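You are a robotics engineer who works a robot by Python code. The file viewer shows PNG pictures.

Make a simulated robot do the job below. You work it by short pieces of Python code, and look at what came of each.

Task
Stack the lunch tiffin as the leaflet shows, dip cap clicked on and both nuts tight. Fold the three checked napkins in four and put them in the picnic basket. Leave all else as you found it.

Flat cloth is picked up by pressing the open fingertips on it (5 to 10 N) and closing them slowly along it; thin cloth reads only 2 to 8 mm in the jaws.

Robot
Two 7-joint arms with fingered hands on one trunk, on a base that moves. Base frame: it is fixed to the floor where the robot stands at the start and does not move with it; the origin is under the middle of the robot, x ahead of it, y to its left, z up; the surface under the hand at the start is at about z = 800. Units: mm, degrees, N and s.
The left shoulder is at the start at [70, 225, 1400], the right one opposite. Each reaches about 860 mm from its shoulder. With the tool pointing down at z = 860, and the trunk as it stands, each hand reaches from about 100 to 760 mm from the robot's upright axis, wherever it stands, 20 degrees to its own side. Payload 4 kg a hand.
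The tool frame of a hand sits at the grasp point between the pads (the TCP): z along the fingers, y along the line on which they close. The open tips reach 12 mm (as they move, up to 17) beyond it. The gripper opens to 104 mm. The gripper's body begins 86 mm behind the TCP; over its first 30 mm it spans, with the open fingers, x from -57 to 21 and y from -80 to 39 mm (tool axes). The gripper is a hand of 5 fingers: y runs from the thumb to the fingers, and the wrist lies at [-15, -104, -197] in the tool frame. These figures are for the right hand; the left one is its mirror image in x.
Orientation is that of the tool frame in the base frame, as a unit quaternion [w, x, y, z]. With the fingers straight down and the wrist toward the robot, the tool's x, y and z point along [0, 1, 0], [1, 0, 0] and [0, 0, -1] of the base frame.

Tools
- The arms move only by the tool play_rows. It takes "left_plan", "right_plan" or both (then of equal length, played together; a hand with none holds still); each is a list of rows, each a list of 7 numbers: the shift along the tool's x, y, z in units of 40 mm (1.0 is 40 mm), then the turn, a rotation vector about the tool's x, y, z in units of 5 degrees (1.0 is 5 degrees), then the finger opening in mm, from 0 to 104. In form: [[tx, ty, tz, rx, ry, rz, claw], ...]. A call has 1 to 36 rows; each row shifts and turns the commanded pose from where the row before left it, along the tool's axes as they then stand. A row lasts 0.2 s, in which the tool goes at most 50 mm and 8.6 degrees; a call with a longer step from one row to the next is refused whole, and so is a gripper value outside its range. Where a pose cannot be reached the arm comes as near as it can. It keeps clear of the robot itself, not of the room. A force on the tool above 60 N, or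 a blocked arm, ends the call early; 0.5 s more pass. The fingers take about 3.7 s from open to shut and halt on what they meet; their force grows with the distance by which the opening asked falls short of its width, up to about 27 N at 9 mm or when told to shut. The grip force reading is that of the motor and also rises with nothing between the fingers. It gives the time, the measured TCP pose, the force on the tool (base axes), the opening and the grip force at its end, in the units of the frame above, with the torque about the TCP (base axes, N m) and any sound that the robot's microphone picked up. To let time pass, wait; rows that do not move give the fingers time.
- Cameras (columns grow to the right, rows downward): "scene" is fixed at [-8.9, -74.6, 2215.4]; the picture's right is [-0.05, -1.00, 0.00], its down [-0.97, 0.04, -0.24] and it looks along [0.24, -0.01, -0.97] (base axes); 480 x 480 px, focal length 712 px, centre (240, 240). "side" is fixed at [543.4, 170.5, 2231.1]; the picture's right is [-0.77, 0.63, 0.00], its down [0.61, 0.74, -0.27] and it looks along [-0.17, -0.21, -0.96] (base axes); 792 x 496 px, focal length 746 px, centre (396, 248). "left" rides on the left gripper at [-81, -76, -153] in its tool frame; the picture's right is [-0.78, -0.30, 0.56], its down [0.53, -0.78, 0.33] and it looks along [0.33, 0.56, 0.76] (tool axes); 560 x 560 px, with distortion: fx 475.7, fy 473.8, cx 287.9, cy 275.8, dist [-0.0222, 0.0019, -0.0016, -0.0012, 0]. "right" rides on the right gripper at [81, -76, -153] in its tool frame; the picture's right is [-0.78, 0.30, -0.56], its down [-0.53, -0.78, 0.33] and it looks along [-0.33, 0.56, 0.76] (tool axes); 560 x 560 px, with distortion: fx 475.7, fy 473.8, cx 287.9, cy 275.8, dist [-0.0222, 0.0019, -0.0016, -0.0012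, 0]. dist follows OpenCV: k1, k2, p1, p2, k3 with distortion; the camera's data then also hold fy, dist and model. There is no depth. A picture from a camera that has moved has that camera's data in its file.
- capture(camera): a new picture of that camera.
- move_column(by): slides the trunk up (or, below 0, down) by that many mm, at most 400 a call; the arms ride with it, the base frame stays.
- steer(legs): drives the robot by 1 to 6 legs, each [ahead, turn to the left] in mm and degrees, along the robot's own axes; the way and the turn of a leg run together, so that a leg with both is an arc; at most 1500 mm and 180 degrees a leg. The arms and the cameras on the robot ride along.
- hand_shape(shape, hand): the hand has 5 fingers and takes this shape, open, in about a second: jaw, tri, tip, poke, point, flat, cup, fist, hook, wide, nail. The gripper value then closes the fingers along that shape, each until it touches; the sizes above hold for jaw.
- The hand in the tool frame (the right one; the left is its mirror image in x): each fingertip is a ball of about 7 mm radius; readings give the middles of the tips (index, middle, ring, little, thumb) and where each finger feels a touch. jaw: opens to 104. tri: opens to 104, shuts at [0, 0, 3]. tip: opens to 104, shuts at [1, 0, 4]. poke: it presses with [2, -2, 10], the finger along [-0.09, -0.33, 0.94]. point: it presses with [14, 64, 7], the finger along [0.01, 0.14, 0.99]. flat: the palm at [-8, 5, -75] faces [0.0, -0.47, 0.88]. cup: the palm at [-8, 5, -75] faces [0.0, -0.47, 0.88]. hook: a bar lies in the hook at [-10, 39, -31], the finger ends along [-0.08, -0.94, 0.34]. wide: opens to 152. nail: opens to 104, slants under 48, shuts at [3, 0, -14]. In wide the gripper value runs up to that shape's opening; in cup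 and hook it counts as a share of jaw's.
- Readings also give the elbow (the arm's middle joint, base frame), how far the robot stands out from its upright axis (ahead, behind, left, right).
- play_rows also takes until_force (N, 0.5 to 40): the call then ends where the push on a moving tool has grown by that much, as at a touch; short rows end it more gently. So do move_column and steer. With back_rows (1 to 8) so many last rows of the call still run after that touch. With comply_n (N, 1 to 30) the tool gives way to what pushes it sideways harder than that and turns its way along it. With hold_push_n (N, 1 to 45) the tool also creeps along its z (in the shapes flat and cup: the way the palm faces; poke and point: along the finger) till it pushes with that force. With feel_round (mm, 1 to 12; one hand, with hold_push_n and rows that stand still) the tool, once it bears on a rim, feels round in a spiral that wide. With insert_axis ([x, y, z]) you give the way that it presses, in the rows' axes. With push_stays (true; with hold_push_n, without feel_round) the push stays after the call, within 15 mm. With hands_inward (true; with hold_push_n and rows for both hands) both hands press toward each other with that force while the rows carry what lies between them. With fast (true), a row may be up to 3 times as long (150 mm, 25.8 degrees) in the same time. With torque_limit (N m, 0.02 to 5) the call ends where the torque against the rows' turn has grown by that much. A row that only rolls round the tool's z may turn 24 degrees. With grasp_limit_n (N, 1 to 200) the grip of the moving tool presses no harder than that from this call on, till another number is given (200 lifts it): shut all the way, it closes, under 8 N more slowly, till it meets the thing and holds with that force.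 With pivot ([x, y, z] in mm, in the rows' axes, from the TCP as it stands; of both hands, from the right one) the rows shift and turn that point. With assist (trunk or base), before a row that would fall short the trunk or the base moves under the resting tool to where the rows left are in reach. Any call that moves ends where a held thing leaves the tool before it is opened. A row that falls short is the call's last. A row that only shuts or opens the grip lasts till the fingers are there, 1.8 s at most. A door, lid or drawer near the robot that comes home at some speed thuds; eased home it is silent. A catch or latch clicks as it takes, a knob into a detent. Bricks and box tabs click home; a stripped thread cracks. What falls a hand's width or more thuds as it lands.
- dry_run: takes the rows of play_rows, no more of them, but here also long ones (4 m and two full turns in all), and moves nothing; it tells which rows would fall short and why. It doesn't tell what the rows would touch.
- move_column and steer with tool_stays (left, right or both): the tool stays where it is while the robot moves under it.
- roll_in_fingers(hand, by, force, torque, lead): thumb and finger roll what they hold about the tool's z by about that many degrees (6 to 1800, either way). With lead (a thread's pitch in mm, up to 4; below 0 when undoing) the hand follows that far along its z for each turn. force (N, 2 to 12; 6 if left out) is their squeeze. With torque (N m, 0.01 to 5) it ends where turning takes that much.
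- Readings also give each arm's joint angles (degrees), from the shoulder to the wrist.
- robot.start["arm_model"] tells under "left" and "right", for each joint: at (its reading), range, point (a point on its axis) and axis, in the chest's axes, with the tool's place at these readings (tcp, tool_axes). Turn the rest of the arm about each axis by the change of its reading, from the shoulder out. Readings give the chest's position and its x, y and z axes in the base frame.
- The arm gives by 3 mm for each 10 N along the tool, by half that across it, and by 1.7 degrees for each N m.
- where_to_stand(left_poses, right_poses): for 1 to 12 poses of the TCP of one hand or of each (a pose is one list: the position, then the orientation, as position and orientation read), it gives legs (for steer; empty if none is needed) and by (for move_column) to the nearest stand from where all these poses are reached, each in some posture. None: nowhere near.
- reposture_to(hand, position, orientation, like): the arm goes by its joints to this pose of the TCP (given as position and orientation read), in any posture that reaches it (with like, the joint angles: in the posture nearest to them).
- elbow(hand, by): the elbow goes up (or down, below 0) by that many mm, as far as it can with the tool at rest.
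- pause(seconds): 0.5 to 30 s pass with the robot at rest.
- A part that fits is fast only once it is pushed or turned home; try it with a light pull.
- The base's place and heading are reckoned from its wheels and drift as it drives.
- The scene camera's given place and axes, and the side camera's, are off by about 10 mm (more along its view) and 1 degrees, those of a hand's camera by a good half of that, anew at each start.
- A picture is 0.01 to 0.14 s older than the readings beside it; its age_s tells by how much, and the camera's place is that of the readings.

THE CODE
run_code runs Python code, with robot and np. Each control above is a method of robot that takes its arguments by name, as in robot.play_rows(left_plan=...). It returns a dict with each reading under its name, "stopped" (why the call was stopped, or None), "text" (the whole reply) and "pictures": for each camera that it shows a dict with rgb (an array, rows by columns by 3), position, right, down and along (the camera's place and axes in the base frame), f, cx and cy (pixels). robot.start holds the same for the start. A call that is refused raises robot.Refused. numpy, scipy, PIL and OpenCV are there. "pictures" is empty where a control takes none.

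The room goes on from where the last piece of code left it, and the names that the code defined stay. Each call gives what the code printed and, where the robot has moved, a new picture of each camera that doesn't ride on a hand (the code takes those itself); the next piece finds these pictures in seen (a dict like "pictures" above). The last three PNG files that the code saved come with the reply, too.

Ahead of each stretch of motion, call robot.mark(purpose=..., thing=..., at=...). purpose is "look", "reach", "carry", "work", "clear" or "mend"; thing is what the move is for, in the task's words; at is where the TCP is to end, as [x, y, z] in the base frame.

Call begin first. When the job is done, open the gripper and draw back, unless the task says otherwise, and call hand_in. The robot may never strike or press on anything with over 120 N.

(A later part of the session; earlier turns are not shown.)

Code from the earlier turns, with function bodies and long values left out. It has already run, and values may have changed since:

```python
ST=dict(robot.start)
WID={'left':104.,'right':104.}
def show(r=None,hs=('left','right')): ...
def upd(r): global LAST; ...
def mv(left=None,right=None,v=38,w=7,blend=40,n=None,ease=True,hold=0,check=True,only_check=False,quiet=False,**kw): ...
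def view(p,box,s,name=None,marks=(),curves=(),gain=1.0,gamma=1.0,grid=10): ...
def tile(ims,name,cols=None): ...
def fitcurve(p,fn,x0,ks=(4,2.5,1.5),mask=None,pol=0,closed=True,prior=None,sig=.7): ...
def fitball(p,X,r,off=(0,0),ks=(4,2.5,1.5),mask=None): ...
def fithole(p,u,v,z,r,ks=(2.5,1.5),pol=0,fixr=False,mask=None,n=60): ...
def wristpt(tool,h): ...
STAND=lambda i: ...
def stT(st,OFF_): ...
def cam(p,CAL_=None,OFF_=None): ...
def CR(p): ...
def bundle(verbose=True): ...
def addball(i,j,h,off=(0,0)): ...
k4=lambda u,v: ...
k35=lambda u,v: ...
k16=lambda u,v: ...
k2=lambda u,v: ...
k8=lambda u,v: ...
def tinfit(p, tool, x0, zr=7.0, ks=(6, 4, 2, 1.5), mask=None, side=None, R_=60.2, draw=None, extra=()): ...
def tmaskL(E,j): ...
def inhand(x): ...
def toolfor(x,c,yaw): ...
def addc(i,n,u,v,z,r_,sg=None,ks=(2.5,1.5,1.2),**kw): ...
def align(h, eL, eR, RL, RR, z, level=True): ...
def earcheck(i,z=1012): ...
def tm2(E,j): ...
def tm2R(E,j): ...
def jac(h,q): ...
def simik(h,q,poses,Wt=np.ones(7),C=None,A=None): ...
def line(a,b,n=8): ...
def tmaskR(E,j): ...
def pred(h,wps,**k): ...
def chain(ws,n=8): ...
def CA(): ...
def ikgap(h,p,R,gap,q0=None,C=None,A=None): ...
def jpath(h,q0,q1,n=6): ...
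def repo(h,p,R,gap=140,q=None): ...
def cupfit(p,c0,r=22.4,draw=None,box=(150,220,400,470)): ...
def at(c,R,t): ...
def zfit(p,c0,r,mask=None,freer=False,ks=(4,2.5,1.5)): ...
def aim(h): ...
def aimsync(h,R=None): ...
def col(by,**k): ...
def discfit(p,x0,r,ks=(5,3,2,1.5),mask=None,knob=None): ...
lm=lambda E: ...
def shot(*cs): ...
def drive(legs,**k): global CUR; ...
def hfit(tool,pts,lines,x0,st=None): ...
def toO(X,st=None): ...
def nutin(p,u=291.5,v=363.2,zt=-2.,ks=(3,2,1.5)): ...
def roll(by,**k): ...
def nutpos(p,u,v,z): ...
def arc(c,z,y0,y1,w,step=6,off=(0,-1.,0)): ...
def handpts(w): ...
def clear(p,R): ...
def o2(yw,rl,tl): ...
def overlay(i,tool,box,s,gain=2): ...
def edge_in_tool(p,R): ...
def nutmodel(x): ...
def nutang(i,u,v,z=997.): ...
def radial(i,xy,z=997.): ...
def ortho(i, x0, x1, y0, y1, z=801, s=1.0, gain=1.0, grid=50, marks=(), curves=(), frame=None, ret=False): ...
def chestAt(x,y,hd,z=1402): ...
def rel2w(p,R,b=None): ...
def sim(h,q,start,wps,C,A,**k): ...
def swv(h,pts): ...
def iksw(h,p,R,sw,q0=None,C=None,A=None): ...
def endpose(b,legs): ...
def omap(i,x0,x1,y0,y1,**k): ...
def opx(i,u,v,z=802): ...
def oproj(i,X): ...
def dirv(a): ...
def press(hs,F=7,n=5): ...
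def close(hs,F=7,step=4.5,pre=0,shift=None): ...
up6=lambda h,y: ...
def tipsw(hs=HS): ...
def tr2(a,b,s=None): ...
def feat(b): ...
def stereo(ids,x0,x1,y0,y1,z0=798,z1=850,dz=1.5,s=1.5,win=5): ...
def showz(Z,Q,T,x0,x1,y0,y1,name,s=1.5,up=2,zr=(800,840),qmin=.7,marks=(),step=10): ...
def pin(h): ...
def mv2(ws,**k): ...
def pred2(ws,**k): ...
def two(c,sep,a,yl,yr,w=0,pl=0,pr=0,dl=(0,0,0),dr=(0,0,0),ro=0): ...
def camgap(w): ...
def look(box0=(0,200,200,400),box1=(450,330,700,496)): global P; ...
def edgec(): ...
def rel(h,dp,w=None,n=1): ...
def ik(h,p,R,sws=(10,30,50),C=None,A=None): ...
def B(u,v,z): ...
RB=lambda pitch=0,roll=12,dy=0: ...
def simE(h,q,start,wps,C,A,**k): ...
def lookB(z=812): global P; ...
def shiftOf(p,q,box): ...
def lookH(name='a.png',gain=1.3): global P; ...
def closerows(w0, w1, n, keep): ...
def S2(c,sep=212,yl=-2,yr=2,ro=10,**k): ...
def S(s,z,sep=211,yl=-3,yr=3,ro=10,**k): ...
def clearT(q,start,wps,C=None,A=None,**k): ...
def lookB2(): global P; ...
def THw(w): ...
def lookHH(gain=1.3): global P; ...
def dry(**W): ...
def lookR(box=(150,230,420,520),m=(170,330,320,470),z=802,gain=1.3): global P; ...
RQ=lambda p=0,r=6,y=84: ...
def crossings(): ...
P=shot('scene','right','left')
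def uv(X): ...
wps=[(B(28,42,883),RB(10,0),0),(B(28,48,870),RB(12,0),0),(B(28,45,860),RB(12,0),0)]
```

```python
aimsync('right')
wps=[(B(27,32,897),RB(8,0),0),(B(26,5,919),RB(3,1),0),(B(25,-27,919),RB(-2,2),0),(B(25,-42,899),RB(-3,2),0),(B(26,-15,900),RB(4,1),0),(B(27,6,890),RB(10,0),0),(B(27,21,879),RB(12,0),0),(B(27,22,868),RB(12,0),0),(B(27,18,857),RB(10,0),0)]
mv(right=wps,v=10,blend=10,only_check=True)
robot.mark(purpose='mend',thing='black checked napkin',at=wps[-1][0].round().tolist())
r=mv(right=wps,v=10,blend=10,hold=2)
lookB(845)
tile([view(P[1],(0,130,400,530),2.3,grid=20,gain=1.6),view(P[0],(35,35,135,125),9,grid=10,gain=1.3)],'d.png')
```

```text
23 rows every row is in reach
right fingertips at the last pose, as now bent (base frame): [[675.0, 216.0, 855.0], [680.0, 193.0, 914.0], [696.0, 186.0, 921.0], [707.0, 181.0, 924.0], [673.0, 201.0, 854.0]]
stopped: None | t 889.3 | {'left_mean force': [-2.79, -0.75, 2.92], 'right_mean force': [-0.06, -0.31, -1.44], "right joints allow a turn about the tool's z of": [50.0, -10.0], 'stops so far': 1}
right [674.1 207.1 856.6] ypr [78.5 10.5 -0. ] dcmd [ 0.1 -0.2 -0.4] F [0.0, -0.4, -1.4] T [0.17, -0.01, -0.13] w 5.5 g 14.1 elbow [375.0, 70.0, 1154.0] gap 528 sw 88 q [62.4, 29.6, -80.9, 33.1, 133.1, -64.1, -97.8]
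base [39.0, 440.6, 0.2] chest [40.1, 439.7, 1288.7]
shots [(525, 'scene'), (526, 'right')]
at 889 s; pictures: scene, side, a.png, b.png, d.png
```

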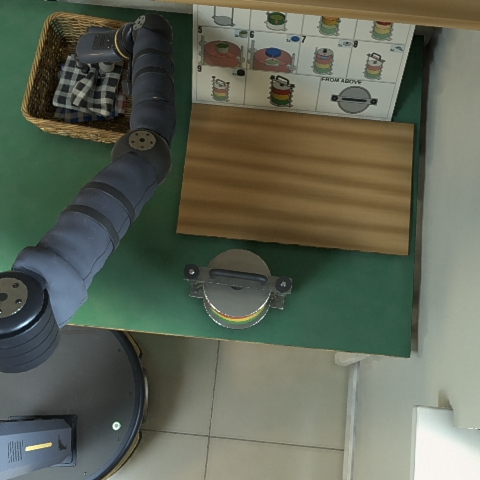

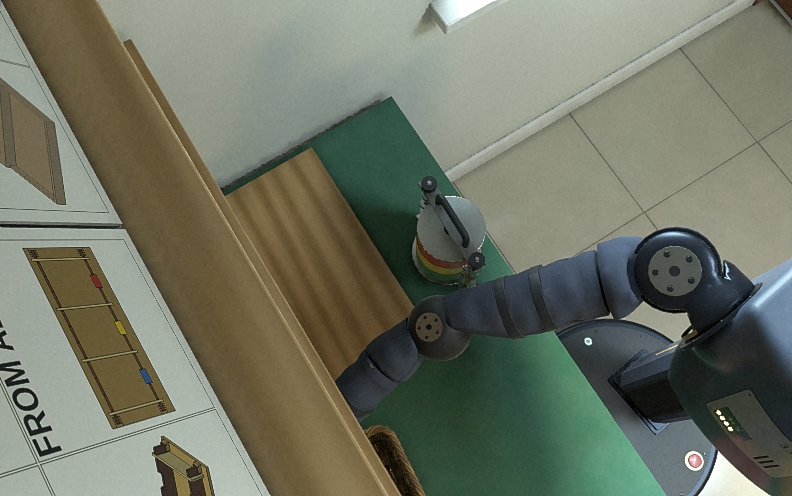

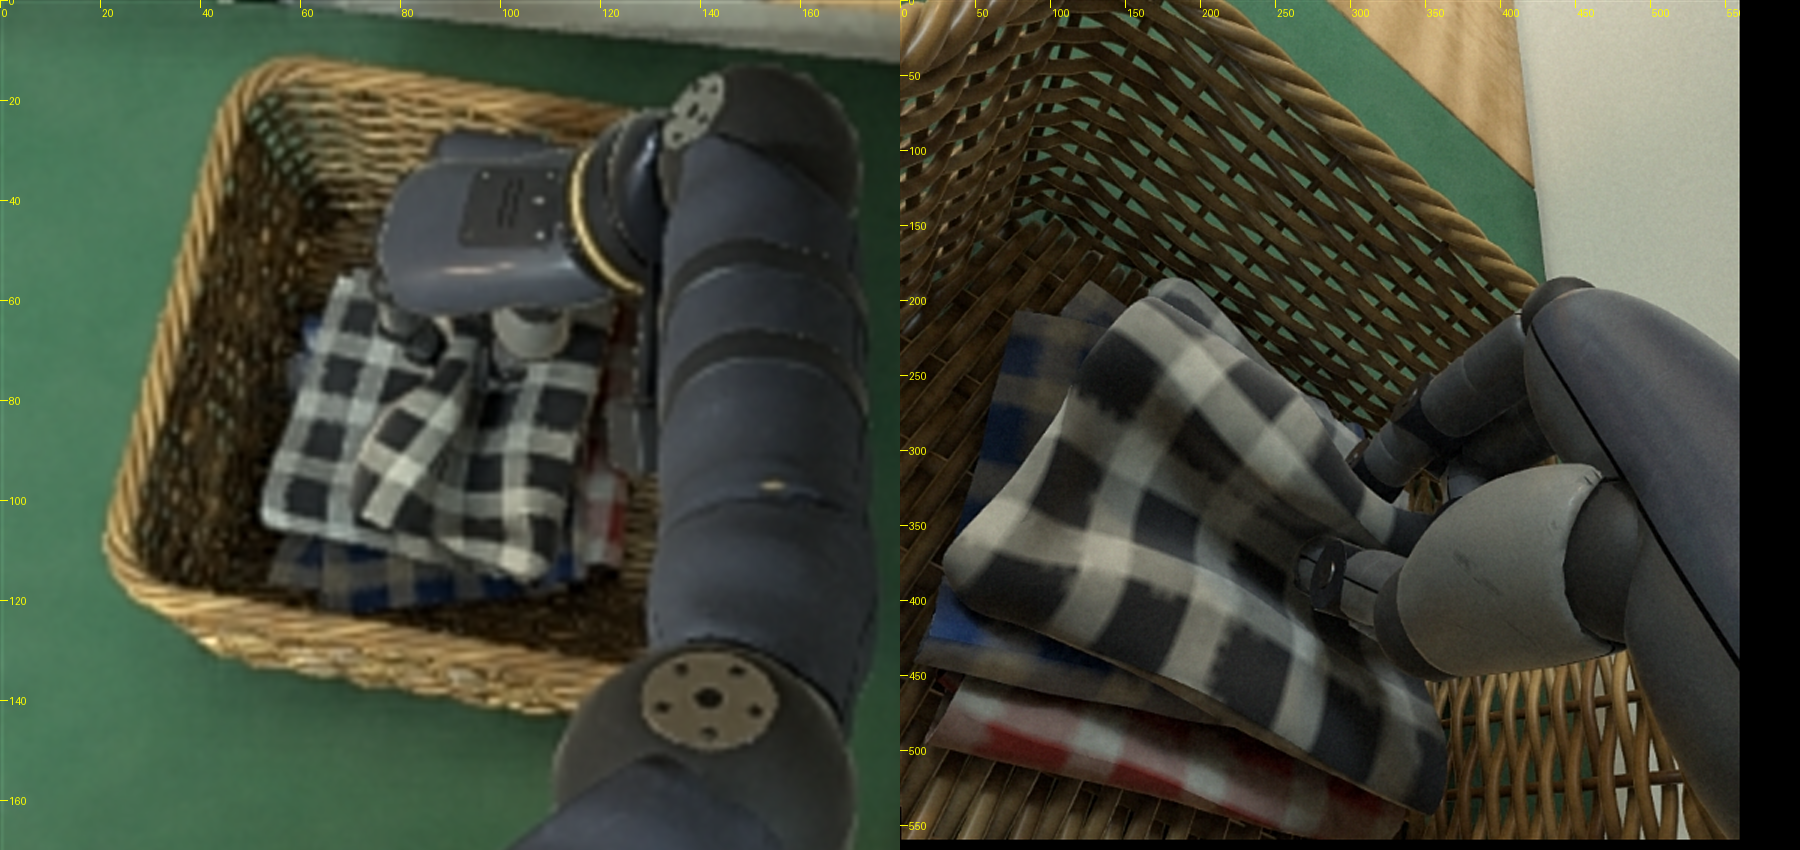

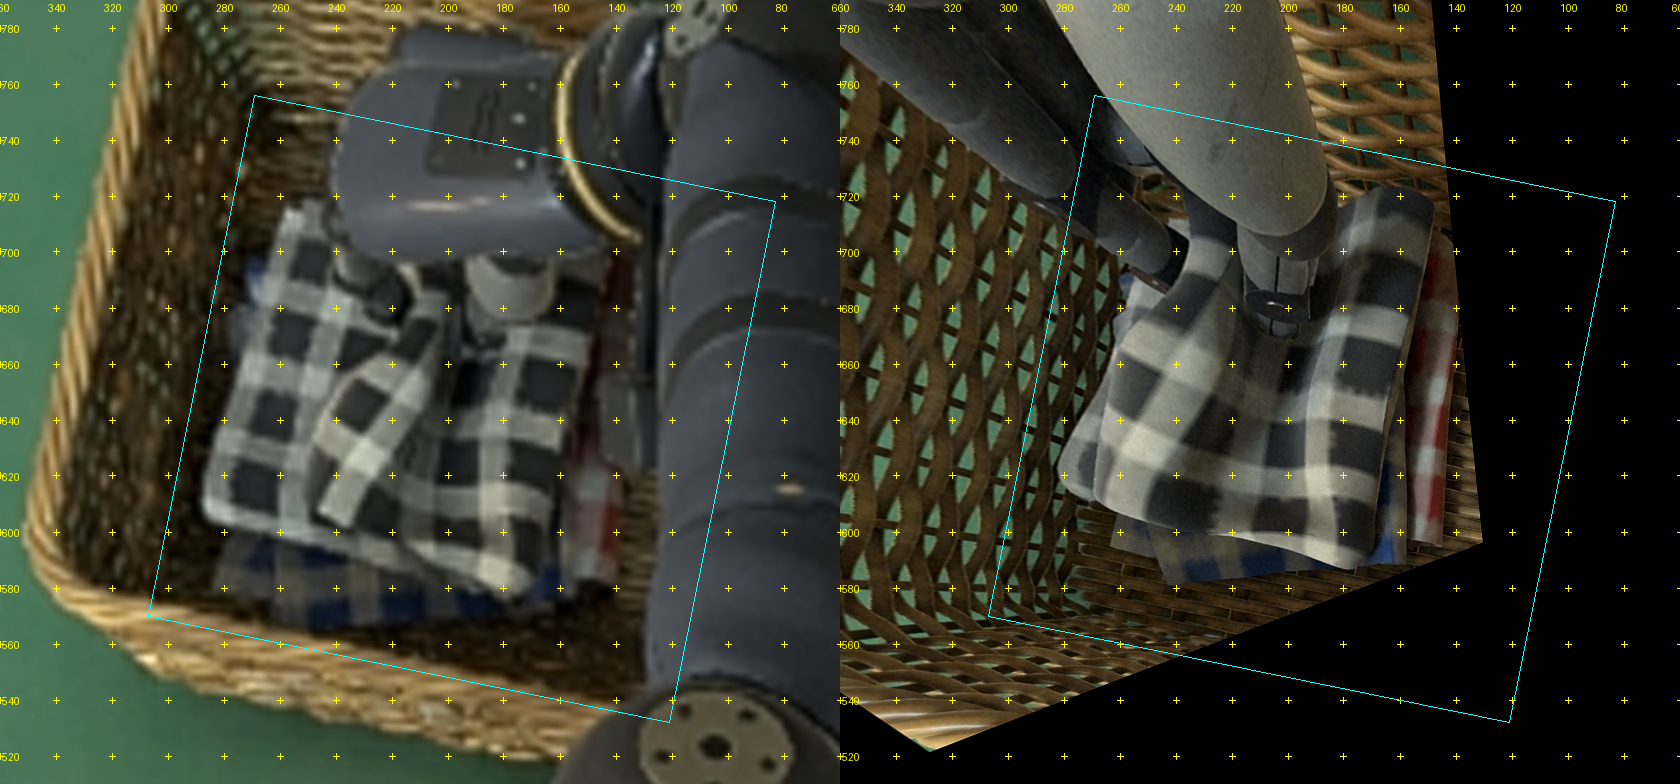

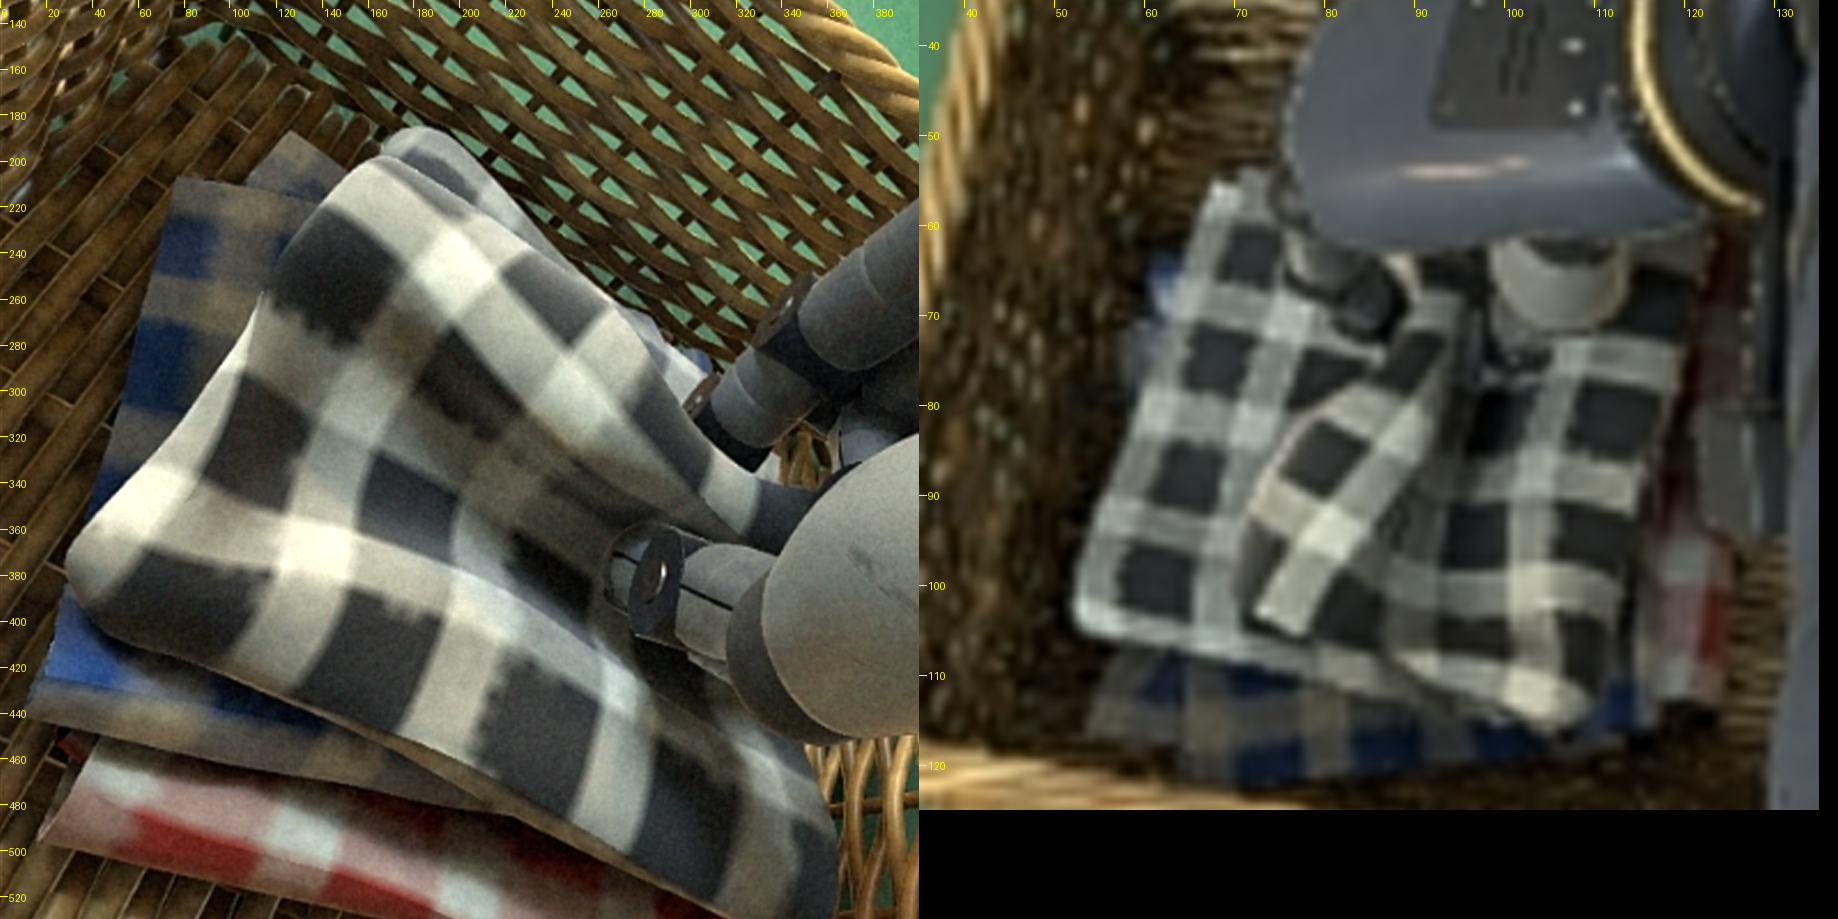

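```python
aimsync('right')
tg=B(27,11,846)
robot.mark(purpose='work',thing='black checked napkin',at=B(27,42,843).round().tolist())
r=mv(right=[(B(27,13,854),RB(8,0),0),(tg,RB(4,0),0)],v=5,blend=4,hold=3)
tipsw(('right',)); print({k:v for k,v in ST.items() if 'right' in k and 'touch' in k})
lookB(845)
tile([view(P[1],(0,130,400,530),2.3,grid=20,gain=1.6),view(P[0],(35,35,135,125),9,grid=10,gain=1.3)],'d.png')
```

```text
stopped: None | t 894.4 | {'left_mean force': [-3.16, -1.34, 2.68], 'right_mean force': [1.51, 1.81, 0.41], "right joints allow a turn about the tool's z of": [40.0, -10.0], 'stops so far': 1}
right [672.8 200.6 846.1] ypr [78.4  3.6 -0.1] dcmd [0.1 0.2 0.1] F [1.5, 1.8, 0.6] T [-0.29, 0.31, 0.16] w 5.5 g 14.1 elbow [379.0, 72.0, 1160.0] gap 531 sw 91 q [63.9, 29.3, -84.8, 35.1, 127.9, -61.3, -92.5]
base [39.0, 440.6, 0.2] chest [40.1, 439.8, 1288.7]
right tips [[673.3, 209.3, 843.7], [671.6, 194.6, 843.0]] tool [[1.3, 8.5, 2.9], [0.0, -6.3, 2.7]] T tool [0.35, 0.25, -0.14]
{}
shots [(527, 'scene'), (528, 'right')]
at 894 s; pictures: scene, side, a.png, b.png, d.png
```

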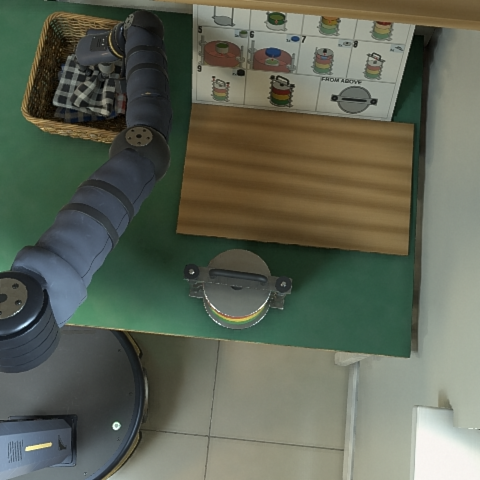

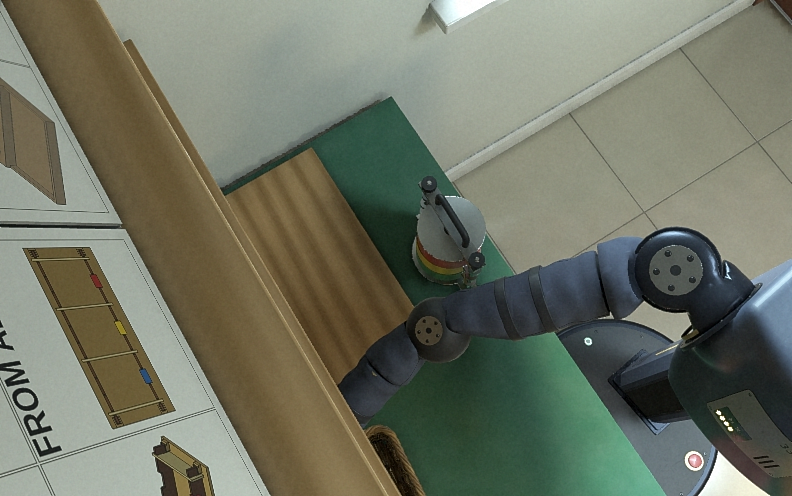

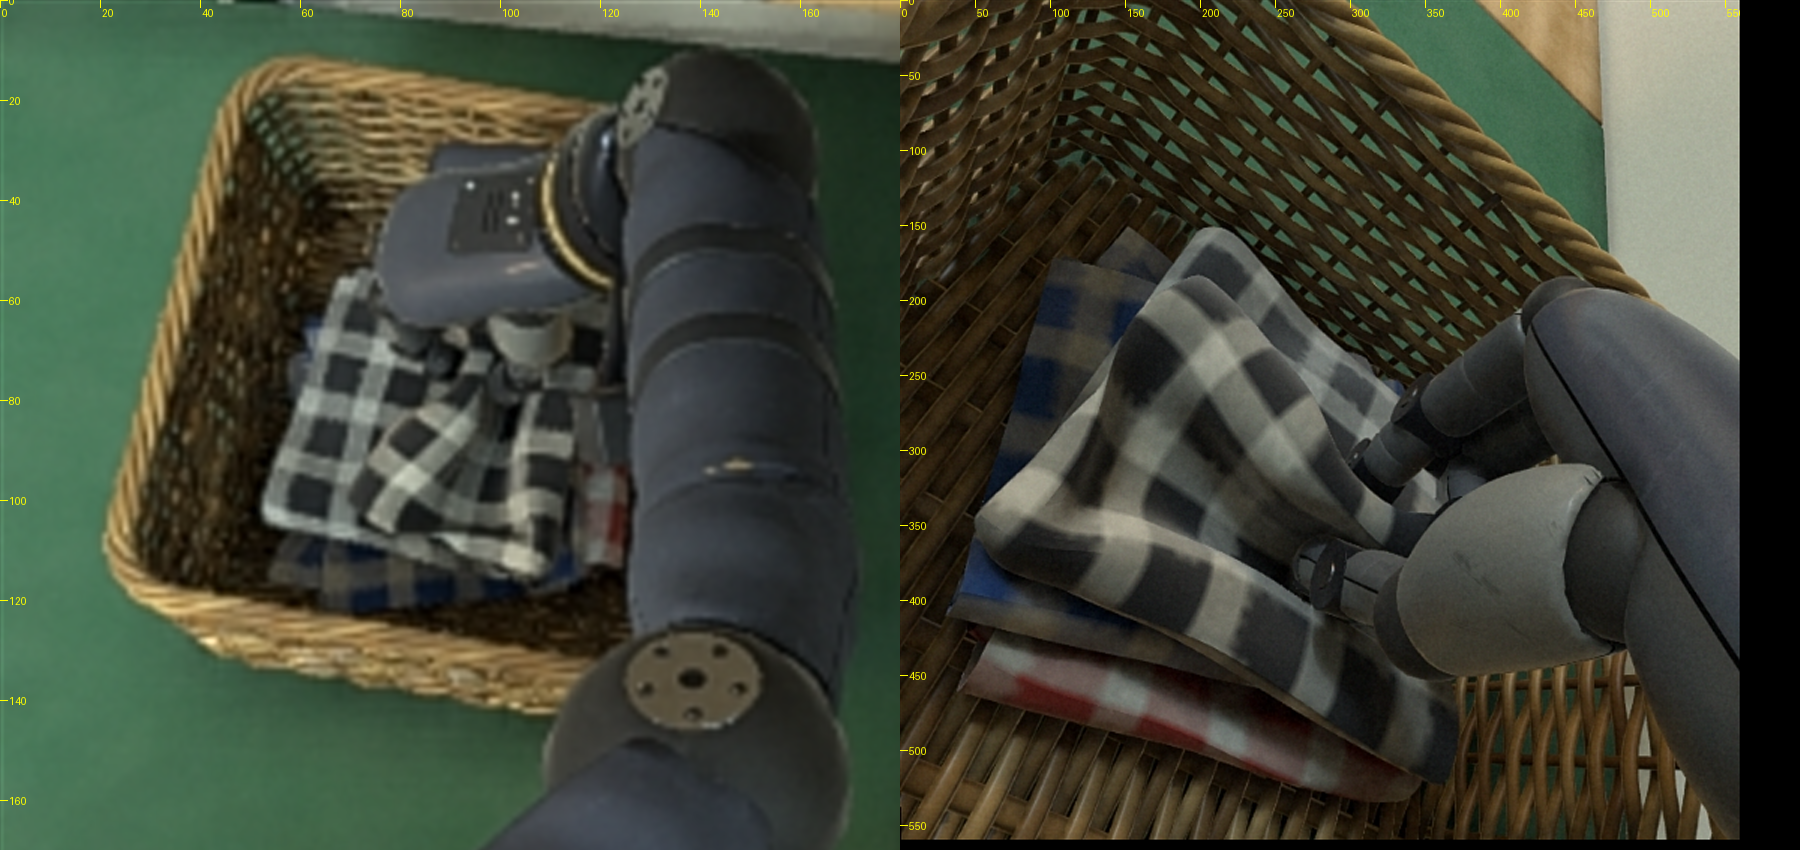

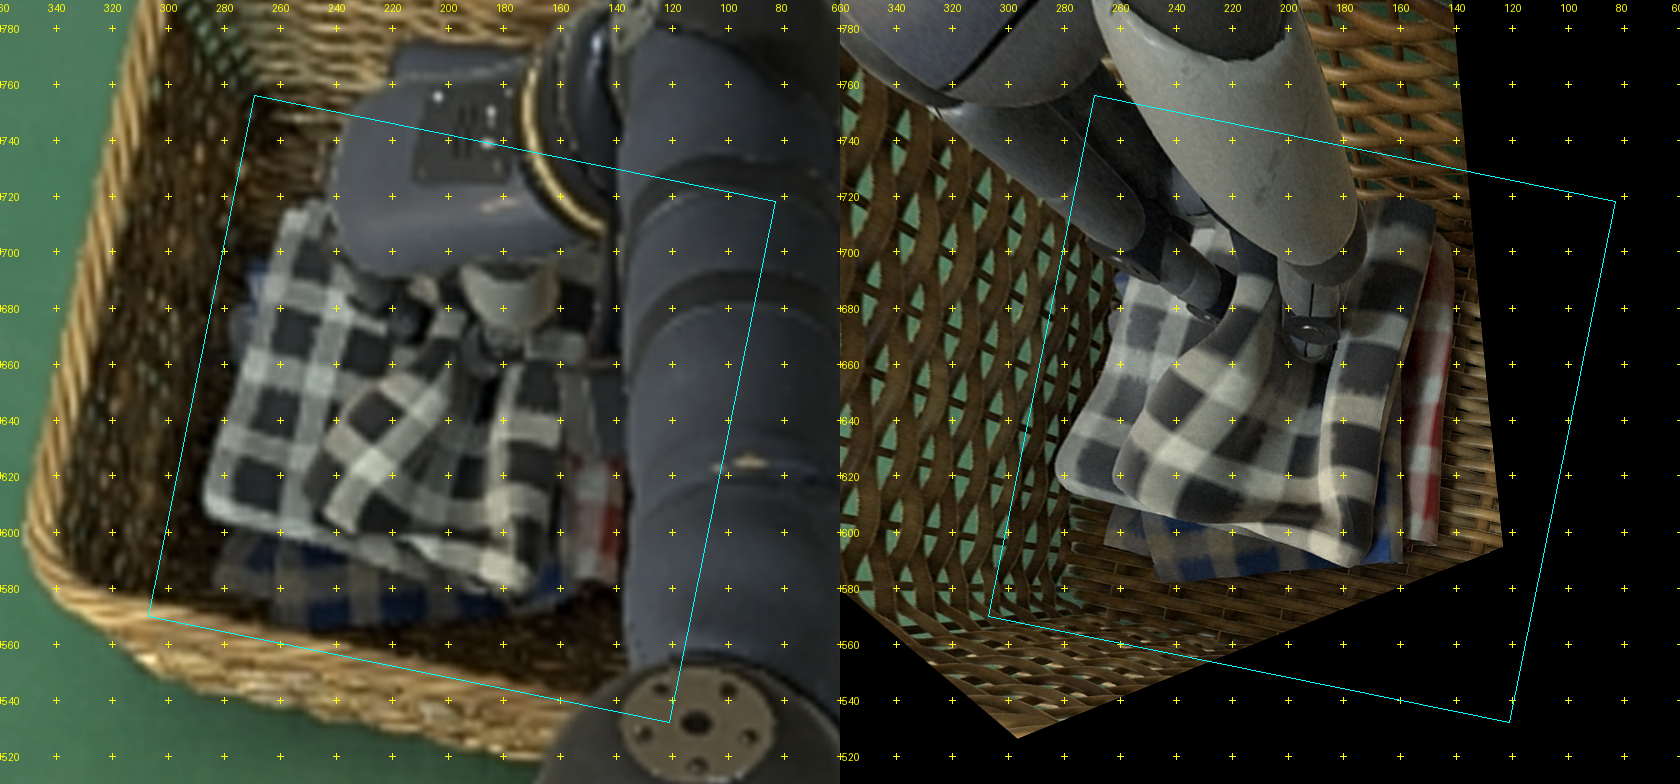

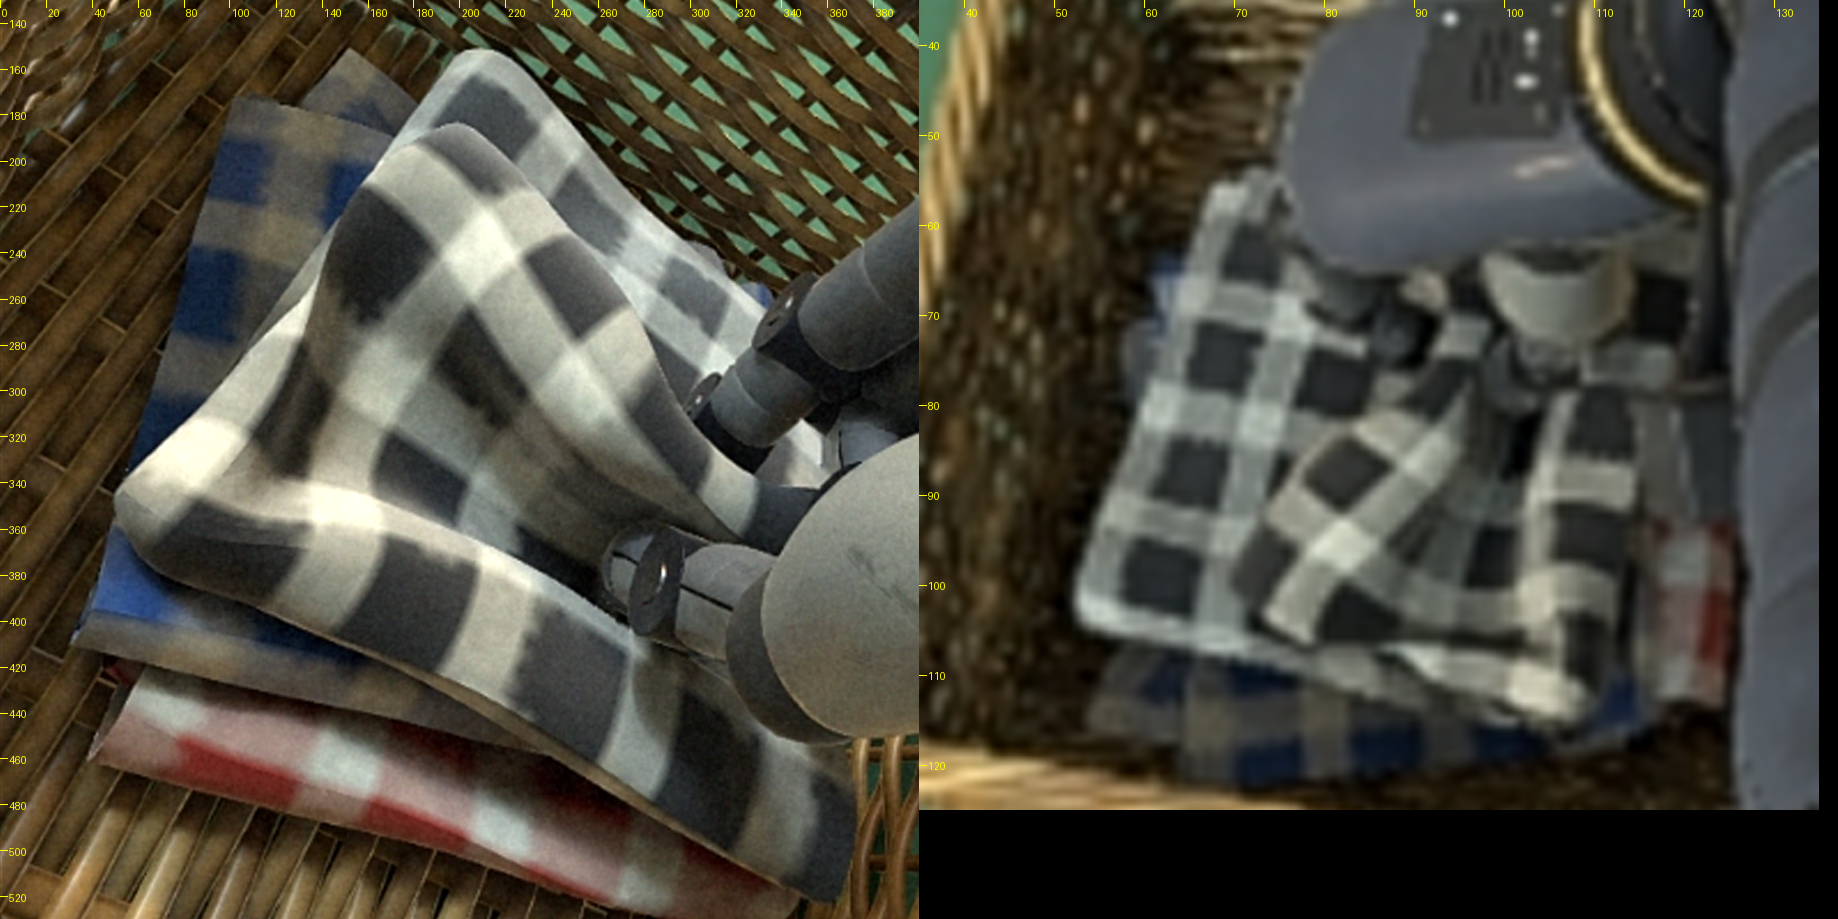

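```python
aimsync('right')
print(robot.start['arm_model']['right'] if not isinstance(robot.start['arm_model']['right'],dict) else {k:(v if k!='joints' else [j['range'] for j in v]) for k,v in robot.start['arm_model']['right'].items()})
for pt in (16,22,28,34):
    print(pt); mv(right=[(B(27,10,872),RB(10,0),0),(B(27,18,888),RB(pt,0),0)],v=10,blend=8,only_check=True)
```

```text
{'at': [-27.12, 17.37, 30.27, 130.81, 36.03, -74.56, -10.05], 'range': [[-66.0, 170.0], [-23.0, 147.0], [-147.0, 147.0], [2.0, 144.0], [-164.0, 164.0], [-115.0, 115.0], [-172.0, 172.0]], 'point': [[69.9, -154.9, 0.1], [69.9, -224.9, 0.1], [26.8, -254.4, -84.0], [-56.9, -333.0, -285.4], [38.5, -360.6, -266.1], [232.0, -396.2, -190.5], [265.1, -396.2, -234.4]], 'axis': [[0.0, -1.0, 0.0001], [-0.8901, 0.0, 0.4557], [-0.435, -0.2986, -0.8495], [-0.3312, -0.8243, 0.4593], [0.9181, -0.169, 0.3586], [-0.1396, -0.9845, -0.1066], [0.6021, 0.0011, -0.7984]], 'slides': [False, False, False, False, False, False, False], 'tcp': [336.5, -380.9, -387.7], 'tool_axes': [[0.0002, 1.0, 0.0015], [1.0, -0.0002, 0.0003], [0.0003, 0.0015, -1.0]]}
16
6 rows every row is in reach
right fingertips at the last pose, as now bent (base frame): [[675.0, 216.0, 888.0], [678.0, 187.0, 944.0], [694.0, 180.0, 950.0], [705.0, 175.0, 954.0], [673.0, 202.0, 884.0]]
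22
6 rows every row is in reach
right fingertips at the last pose, as now bent (base frame): [[675.0, 216.0, 889.0], [677.0, 182.0, 942.0], [693.0, 174.0, 948.0], [704.0, 168.0, 951.0], [673.0, 202.0, 884.0]]
28
7 rows every row is in reach
right fingertips at the last pose, as now bent (base frame): [[675.0, 216.0, 890.0], [676.0, 176.0, 939.0], [692.0, 168.0, 944.0], [703.0, 162.0, 947.0], [673.0, 203.0, 884.0]]
34
8 rows every row is in reach
right fingertips at the last pose, as now bent (base frame): [[675.0, 216.0, 891.0], [675.0, 171.0, 936.0], [691.0, 162.0, 940.0], [701.0, 156.0, 943.0], [673.0, 203.0, 883.0]]
at 898 s; pictures: scene, side
```

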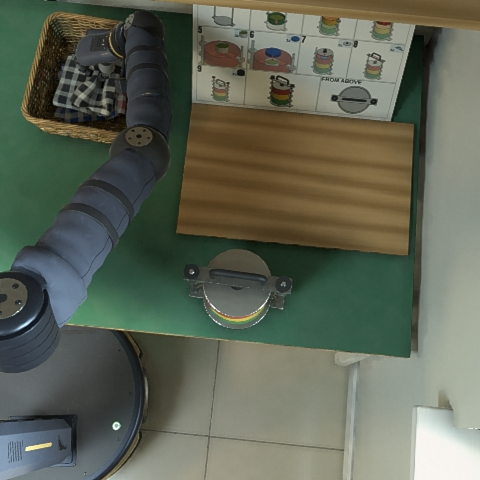

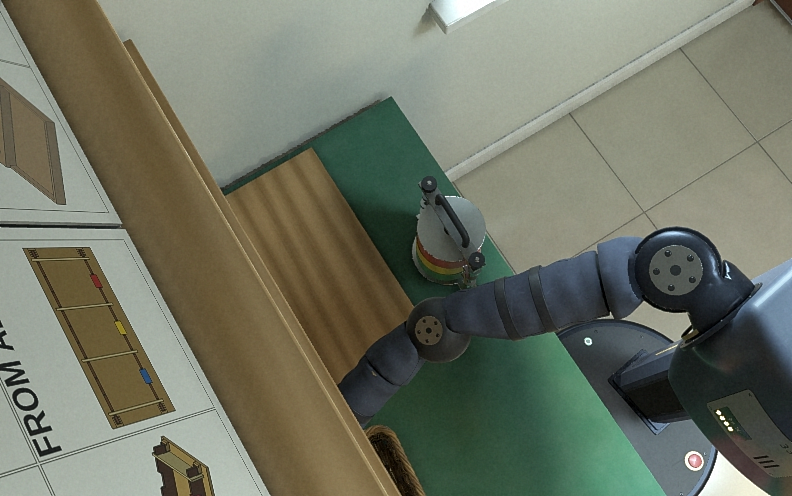

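```python
aimsync('right')
wps=[(B(27,8,874),RB(8,0),0),(B(27,10,892),RB(20,0),0),(B(27,18,889),RB(30,0),0)]
robot.mark(purpose='work',thing='black checked napkin',at=wps[-1][0].round().tolist())
r=mv(right=wps,v=9,w=5,blend=8,hold=2,until_force=12)
lookB(850)
tile([view(P[1],(0,130,400,530),2.3,grid=20,gain=1.6),view(P[0],(35,35,135,125),9,grid=10,gain=1.3)],'d.png')
```

```text
stopped: None | t 900.9 | {'left_mean force': [-2.16, -0.79, 3.25], 'right_mean force': [-1.21, -1.01, -0.38], "right joints allow a turn about the tool's z of": [70.0, 0.0], 'stops so far': 1}
right [674.2 206.8 889. ] ypr [78.5 30.3  0.1] dcmd [ 0.2 -0.5  0. ] F [-0.8, -1.3, -0.5] T [0.09, -0.03, -0.2] w 5.5 g 14.4 elbow [383.0, 100.0, 1141.0] gap 559 sw 80 q [60.2, 23.7, -69.9, 12.3, 145.5, -82.1, -113.8]
base [39.0, 440.6, 0.2] chest [40.2, 439.8, 1288.9]
shots [(529, 'scene'), (530, 'right')]
at 901 s; pictures: scene, side, a.png, b.png, d.png
```

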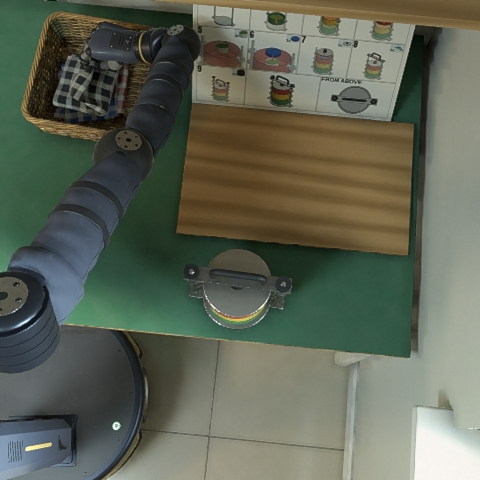

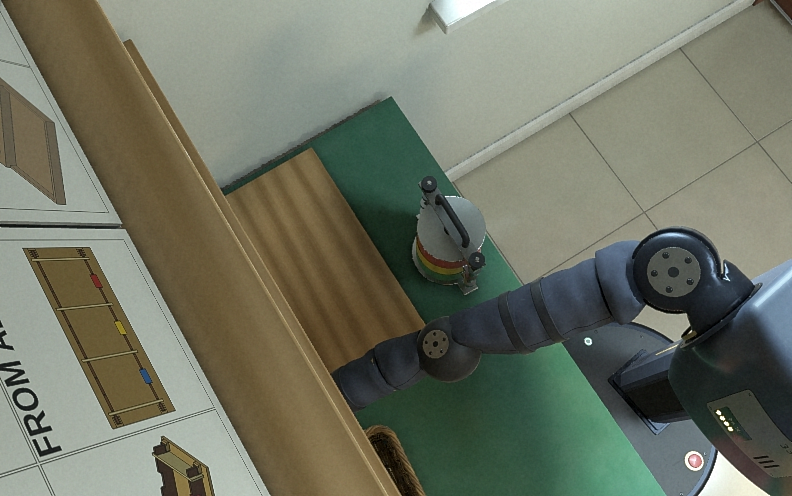

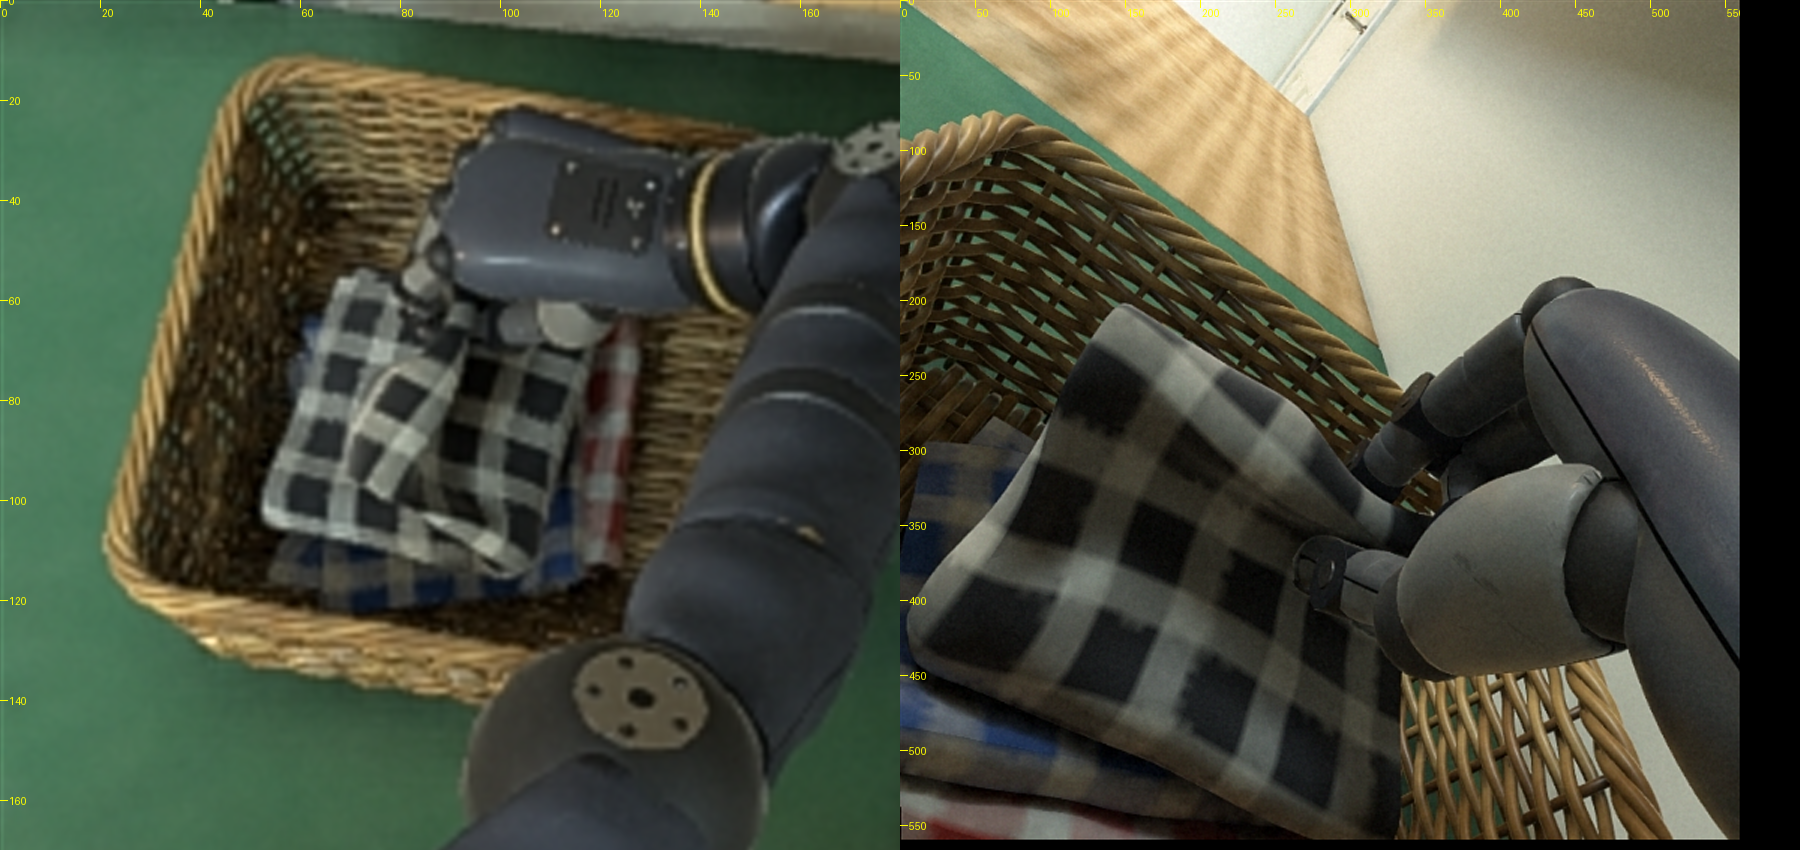

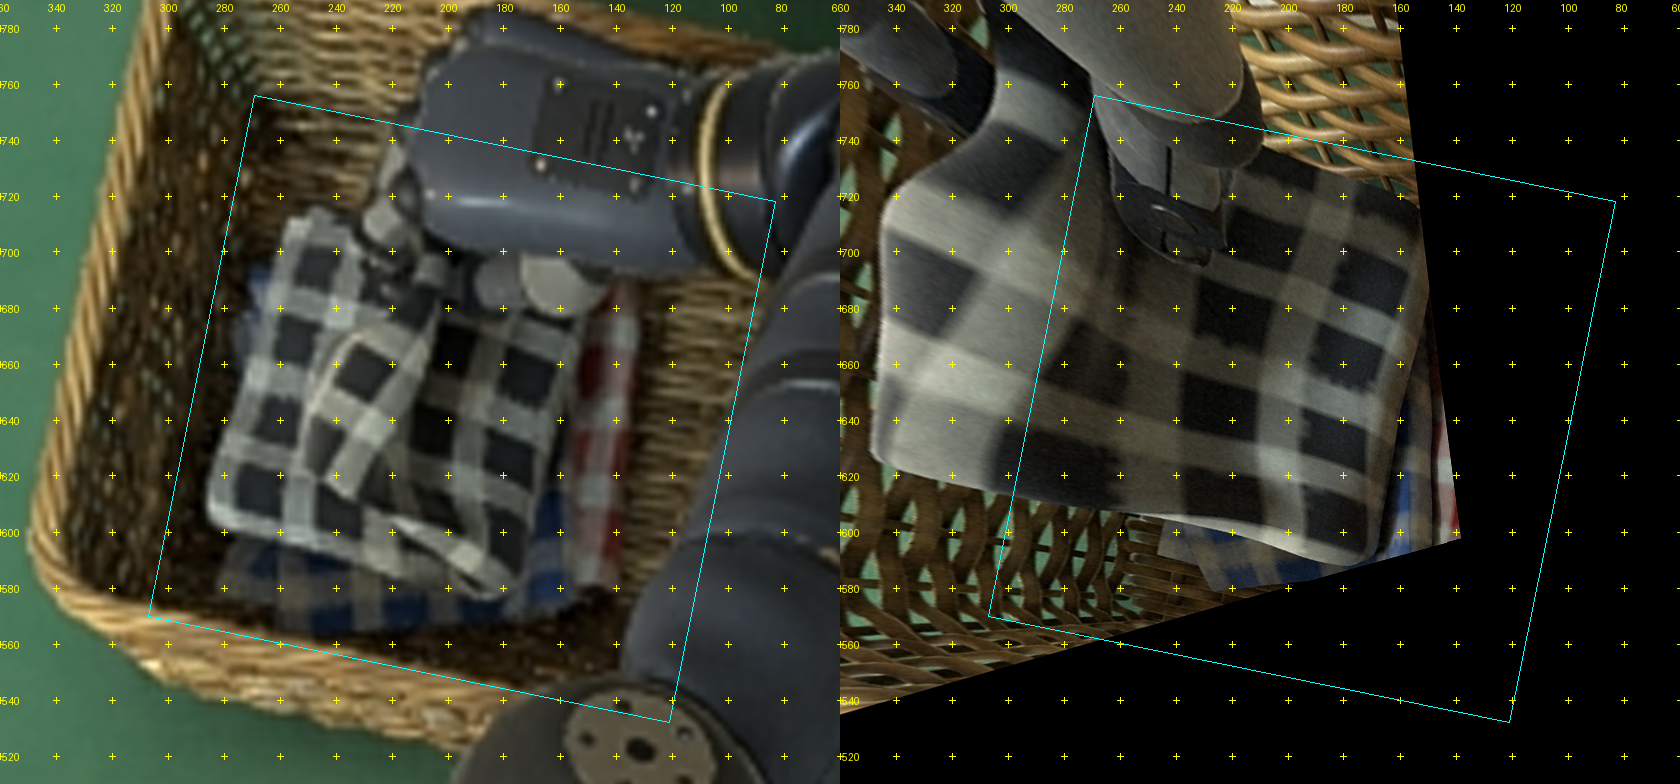

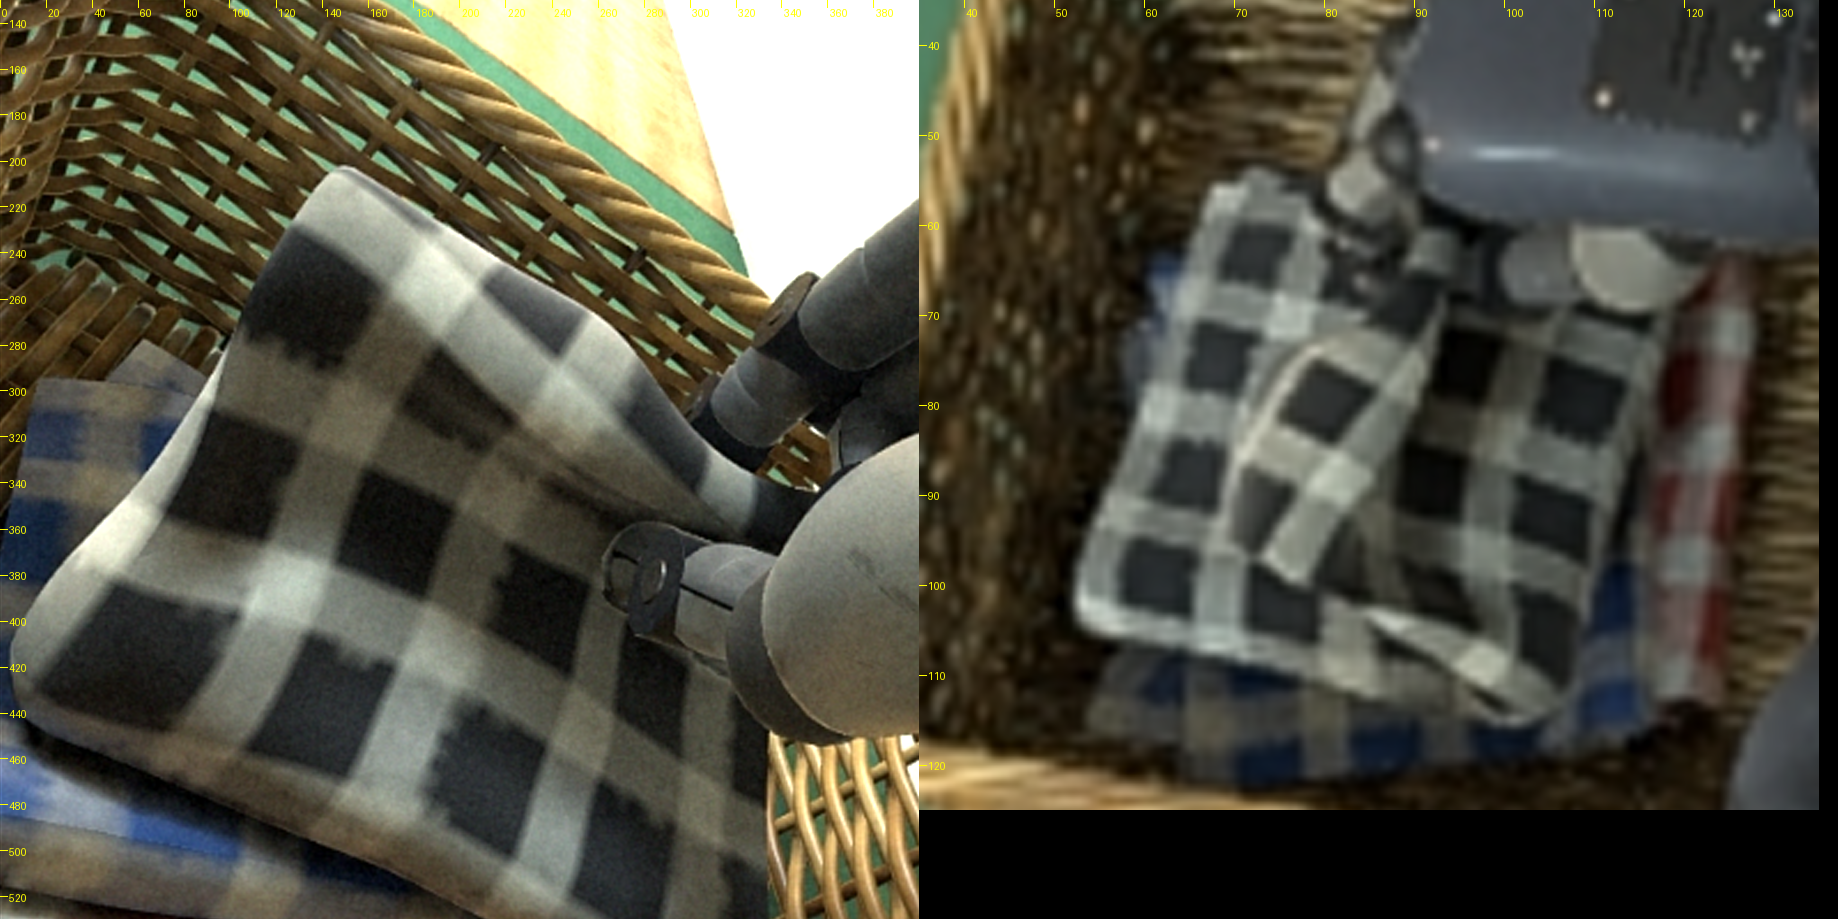

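```python
aimsync('right')
robot.mark(purpose='clear',thing='black checked napkin',at=B(27,34,898).round().tolist())
ws=[14,20,26,32,38,38,38]
rows=[];w0=5.5
for w in ws:
    rows.append([0,(w-w0)/2/40,0,0,0,0,float(w)]);w0=w
r=upd(robot.play_rows(right_plan=rows,grasp_limit_n=200));WID['right']=38;aimsync('right');show(r,('right',));tipsw(('right',))
lookB(845)
tile([view(P[1],(0,130,400,530),2.3,grid=20,gain=1.6),view(P[0],(35,35,135,125),9,grid=10,gain=1.3)],'d.png')
```

```text
stopped: None | t 905.7 | {'left_mean force': [-3.12, -0.19, 3.12], 'right_mean force': [-0.8, -0.58, -2.21], "right joints allow a turn about the tool's z of": [70.0, 0.0], 'stops so far': 1}
right [676.9 221.1 897.6] ypr [78.6 30.2  0. ] dcmd [ 0.2  0.5 -0.1] F [-1.1, -0.6, -2.4] T [0.34, -0.07, -0.16] w 35.1 g 0.1 elbow [374.0, 80.0, 1141.0] gap 538 sw 79 q [59.2, 27.5, -69.5, 23.2, 144.8, -76.5, -109.3]
base [39.0, 440.6, 0.2] chest [40.2, 439.8, 1288.9]
right tips [[682.0, 245.2, 907.0], [672.9, 199.4, 881.2]] tool [[-0.2, 26.0, 4.2], [-0.4, -27.3, 3.1]] T tool [-0.35, -0.08, 0.14]
shots [(531, 'scene'), (532, 'right')]
at 906 s; pictures: scene, side, a.png, b.png, d.png
```

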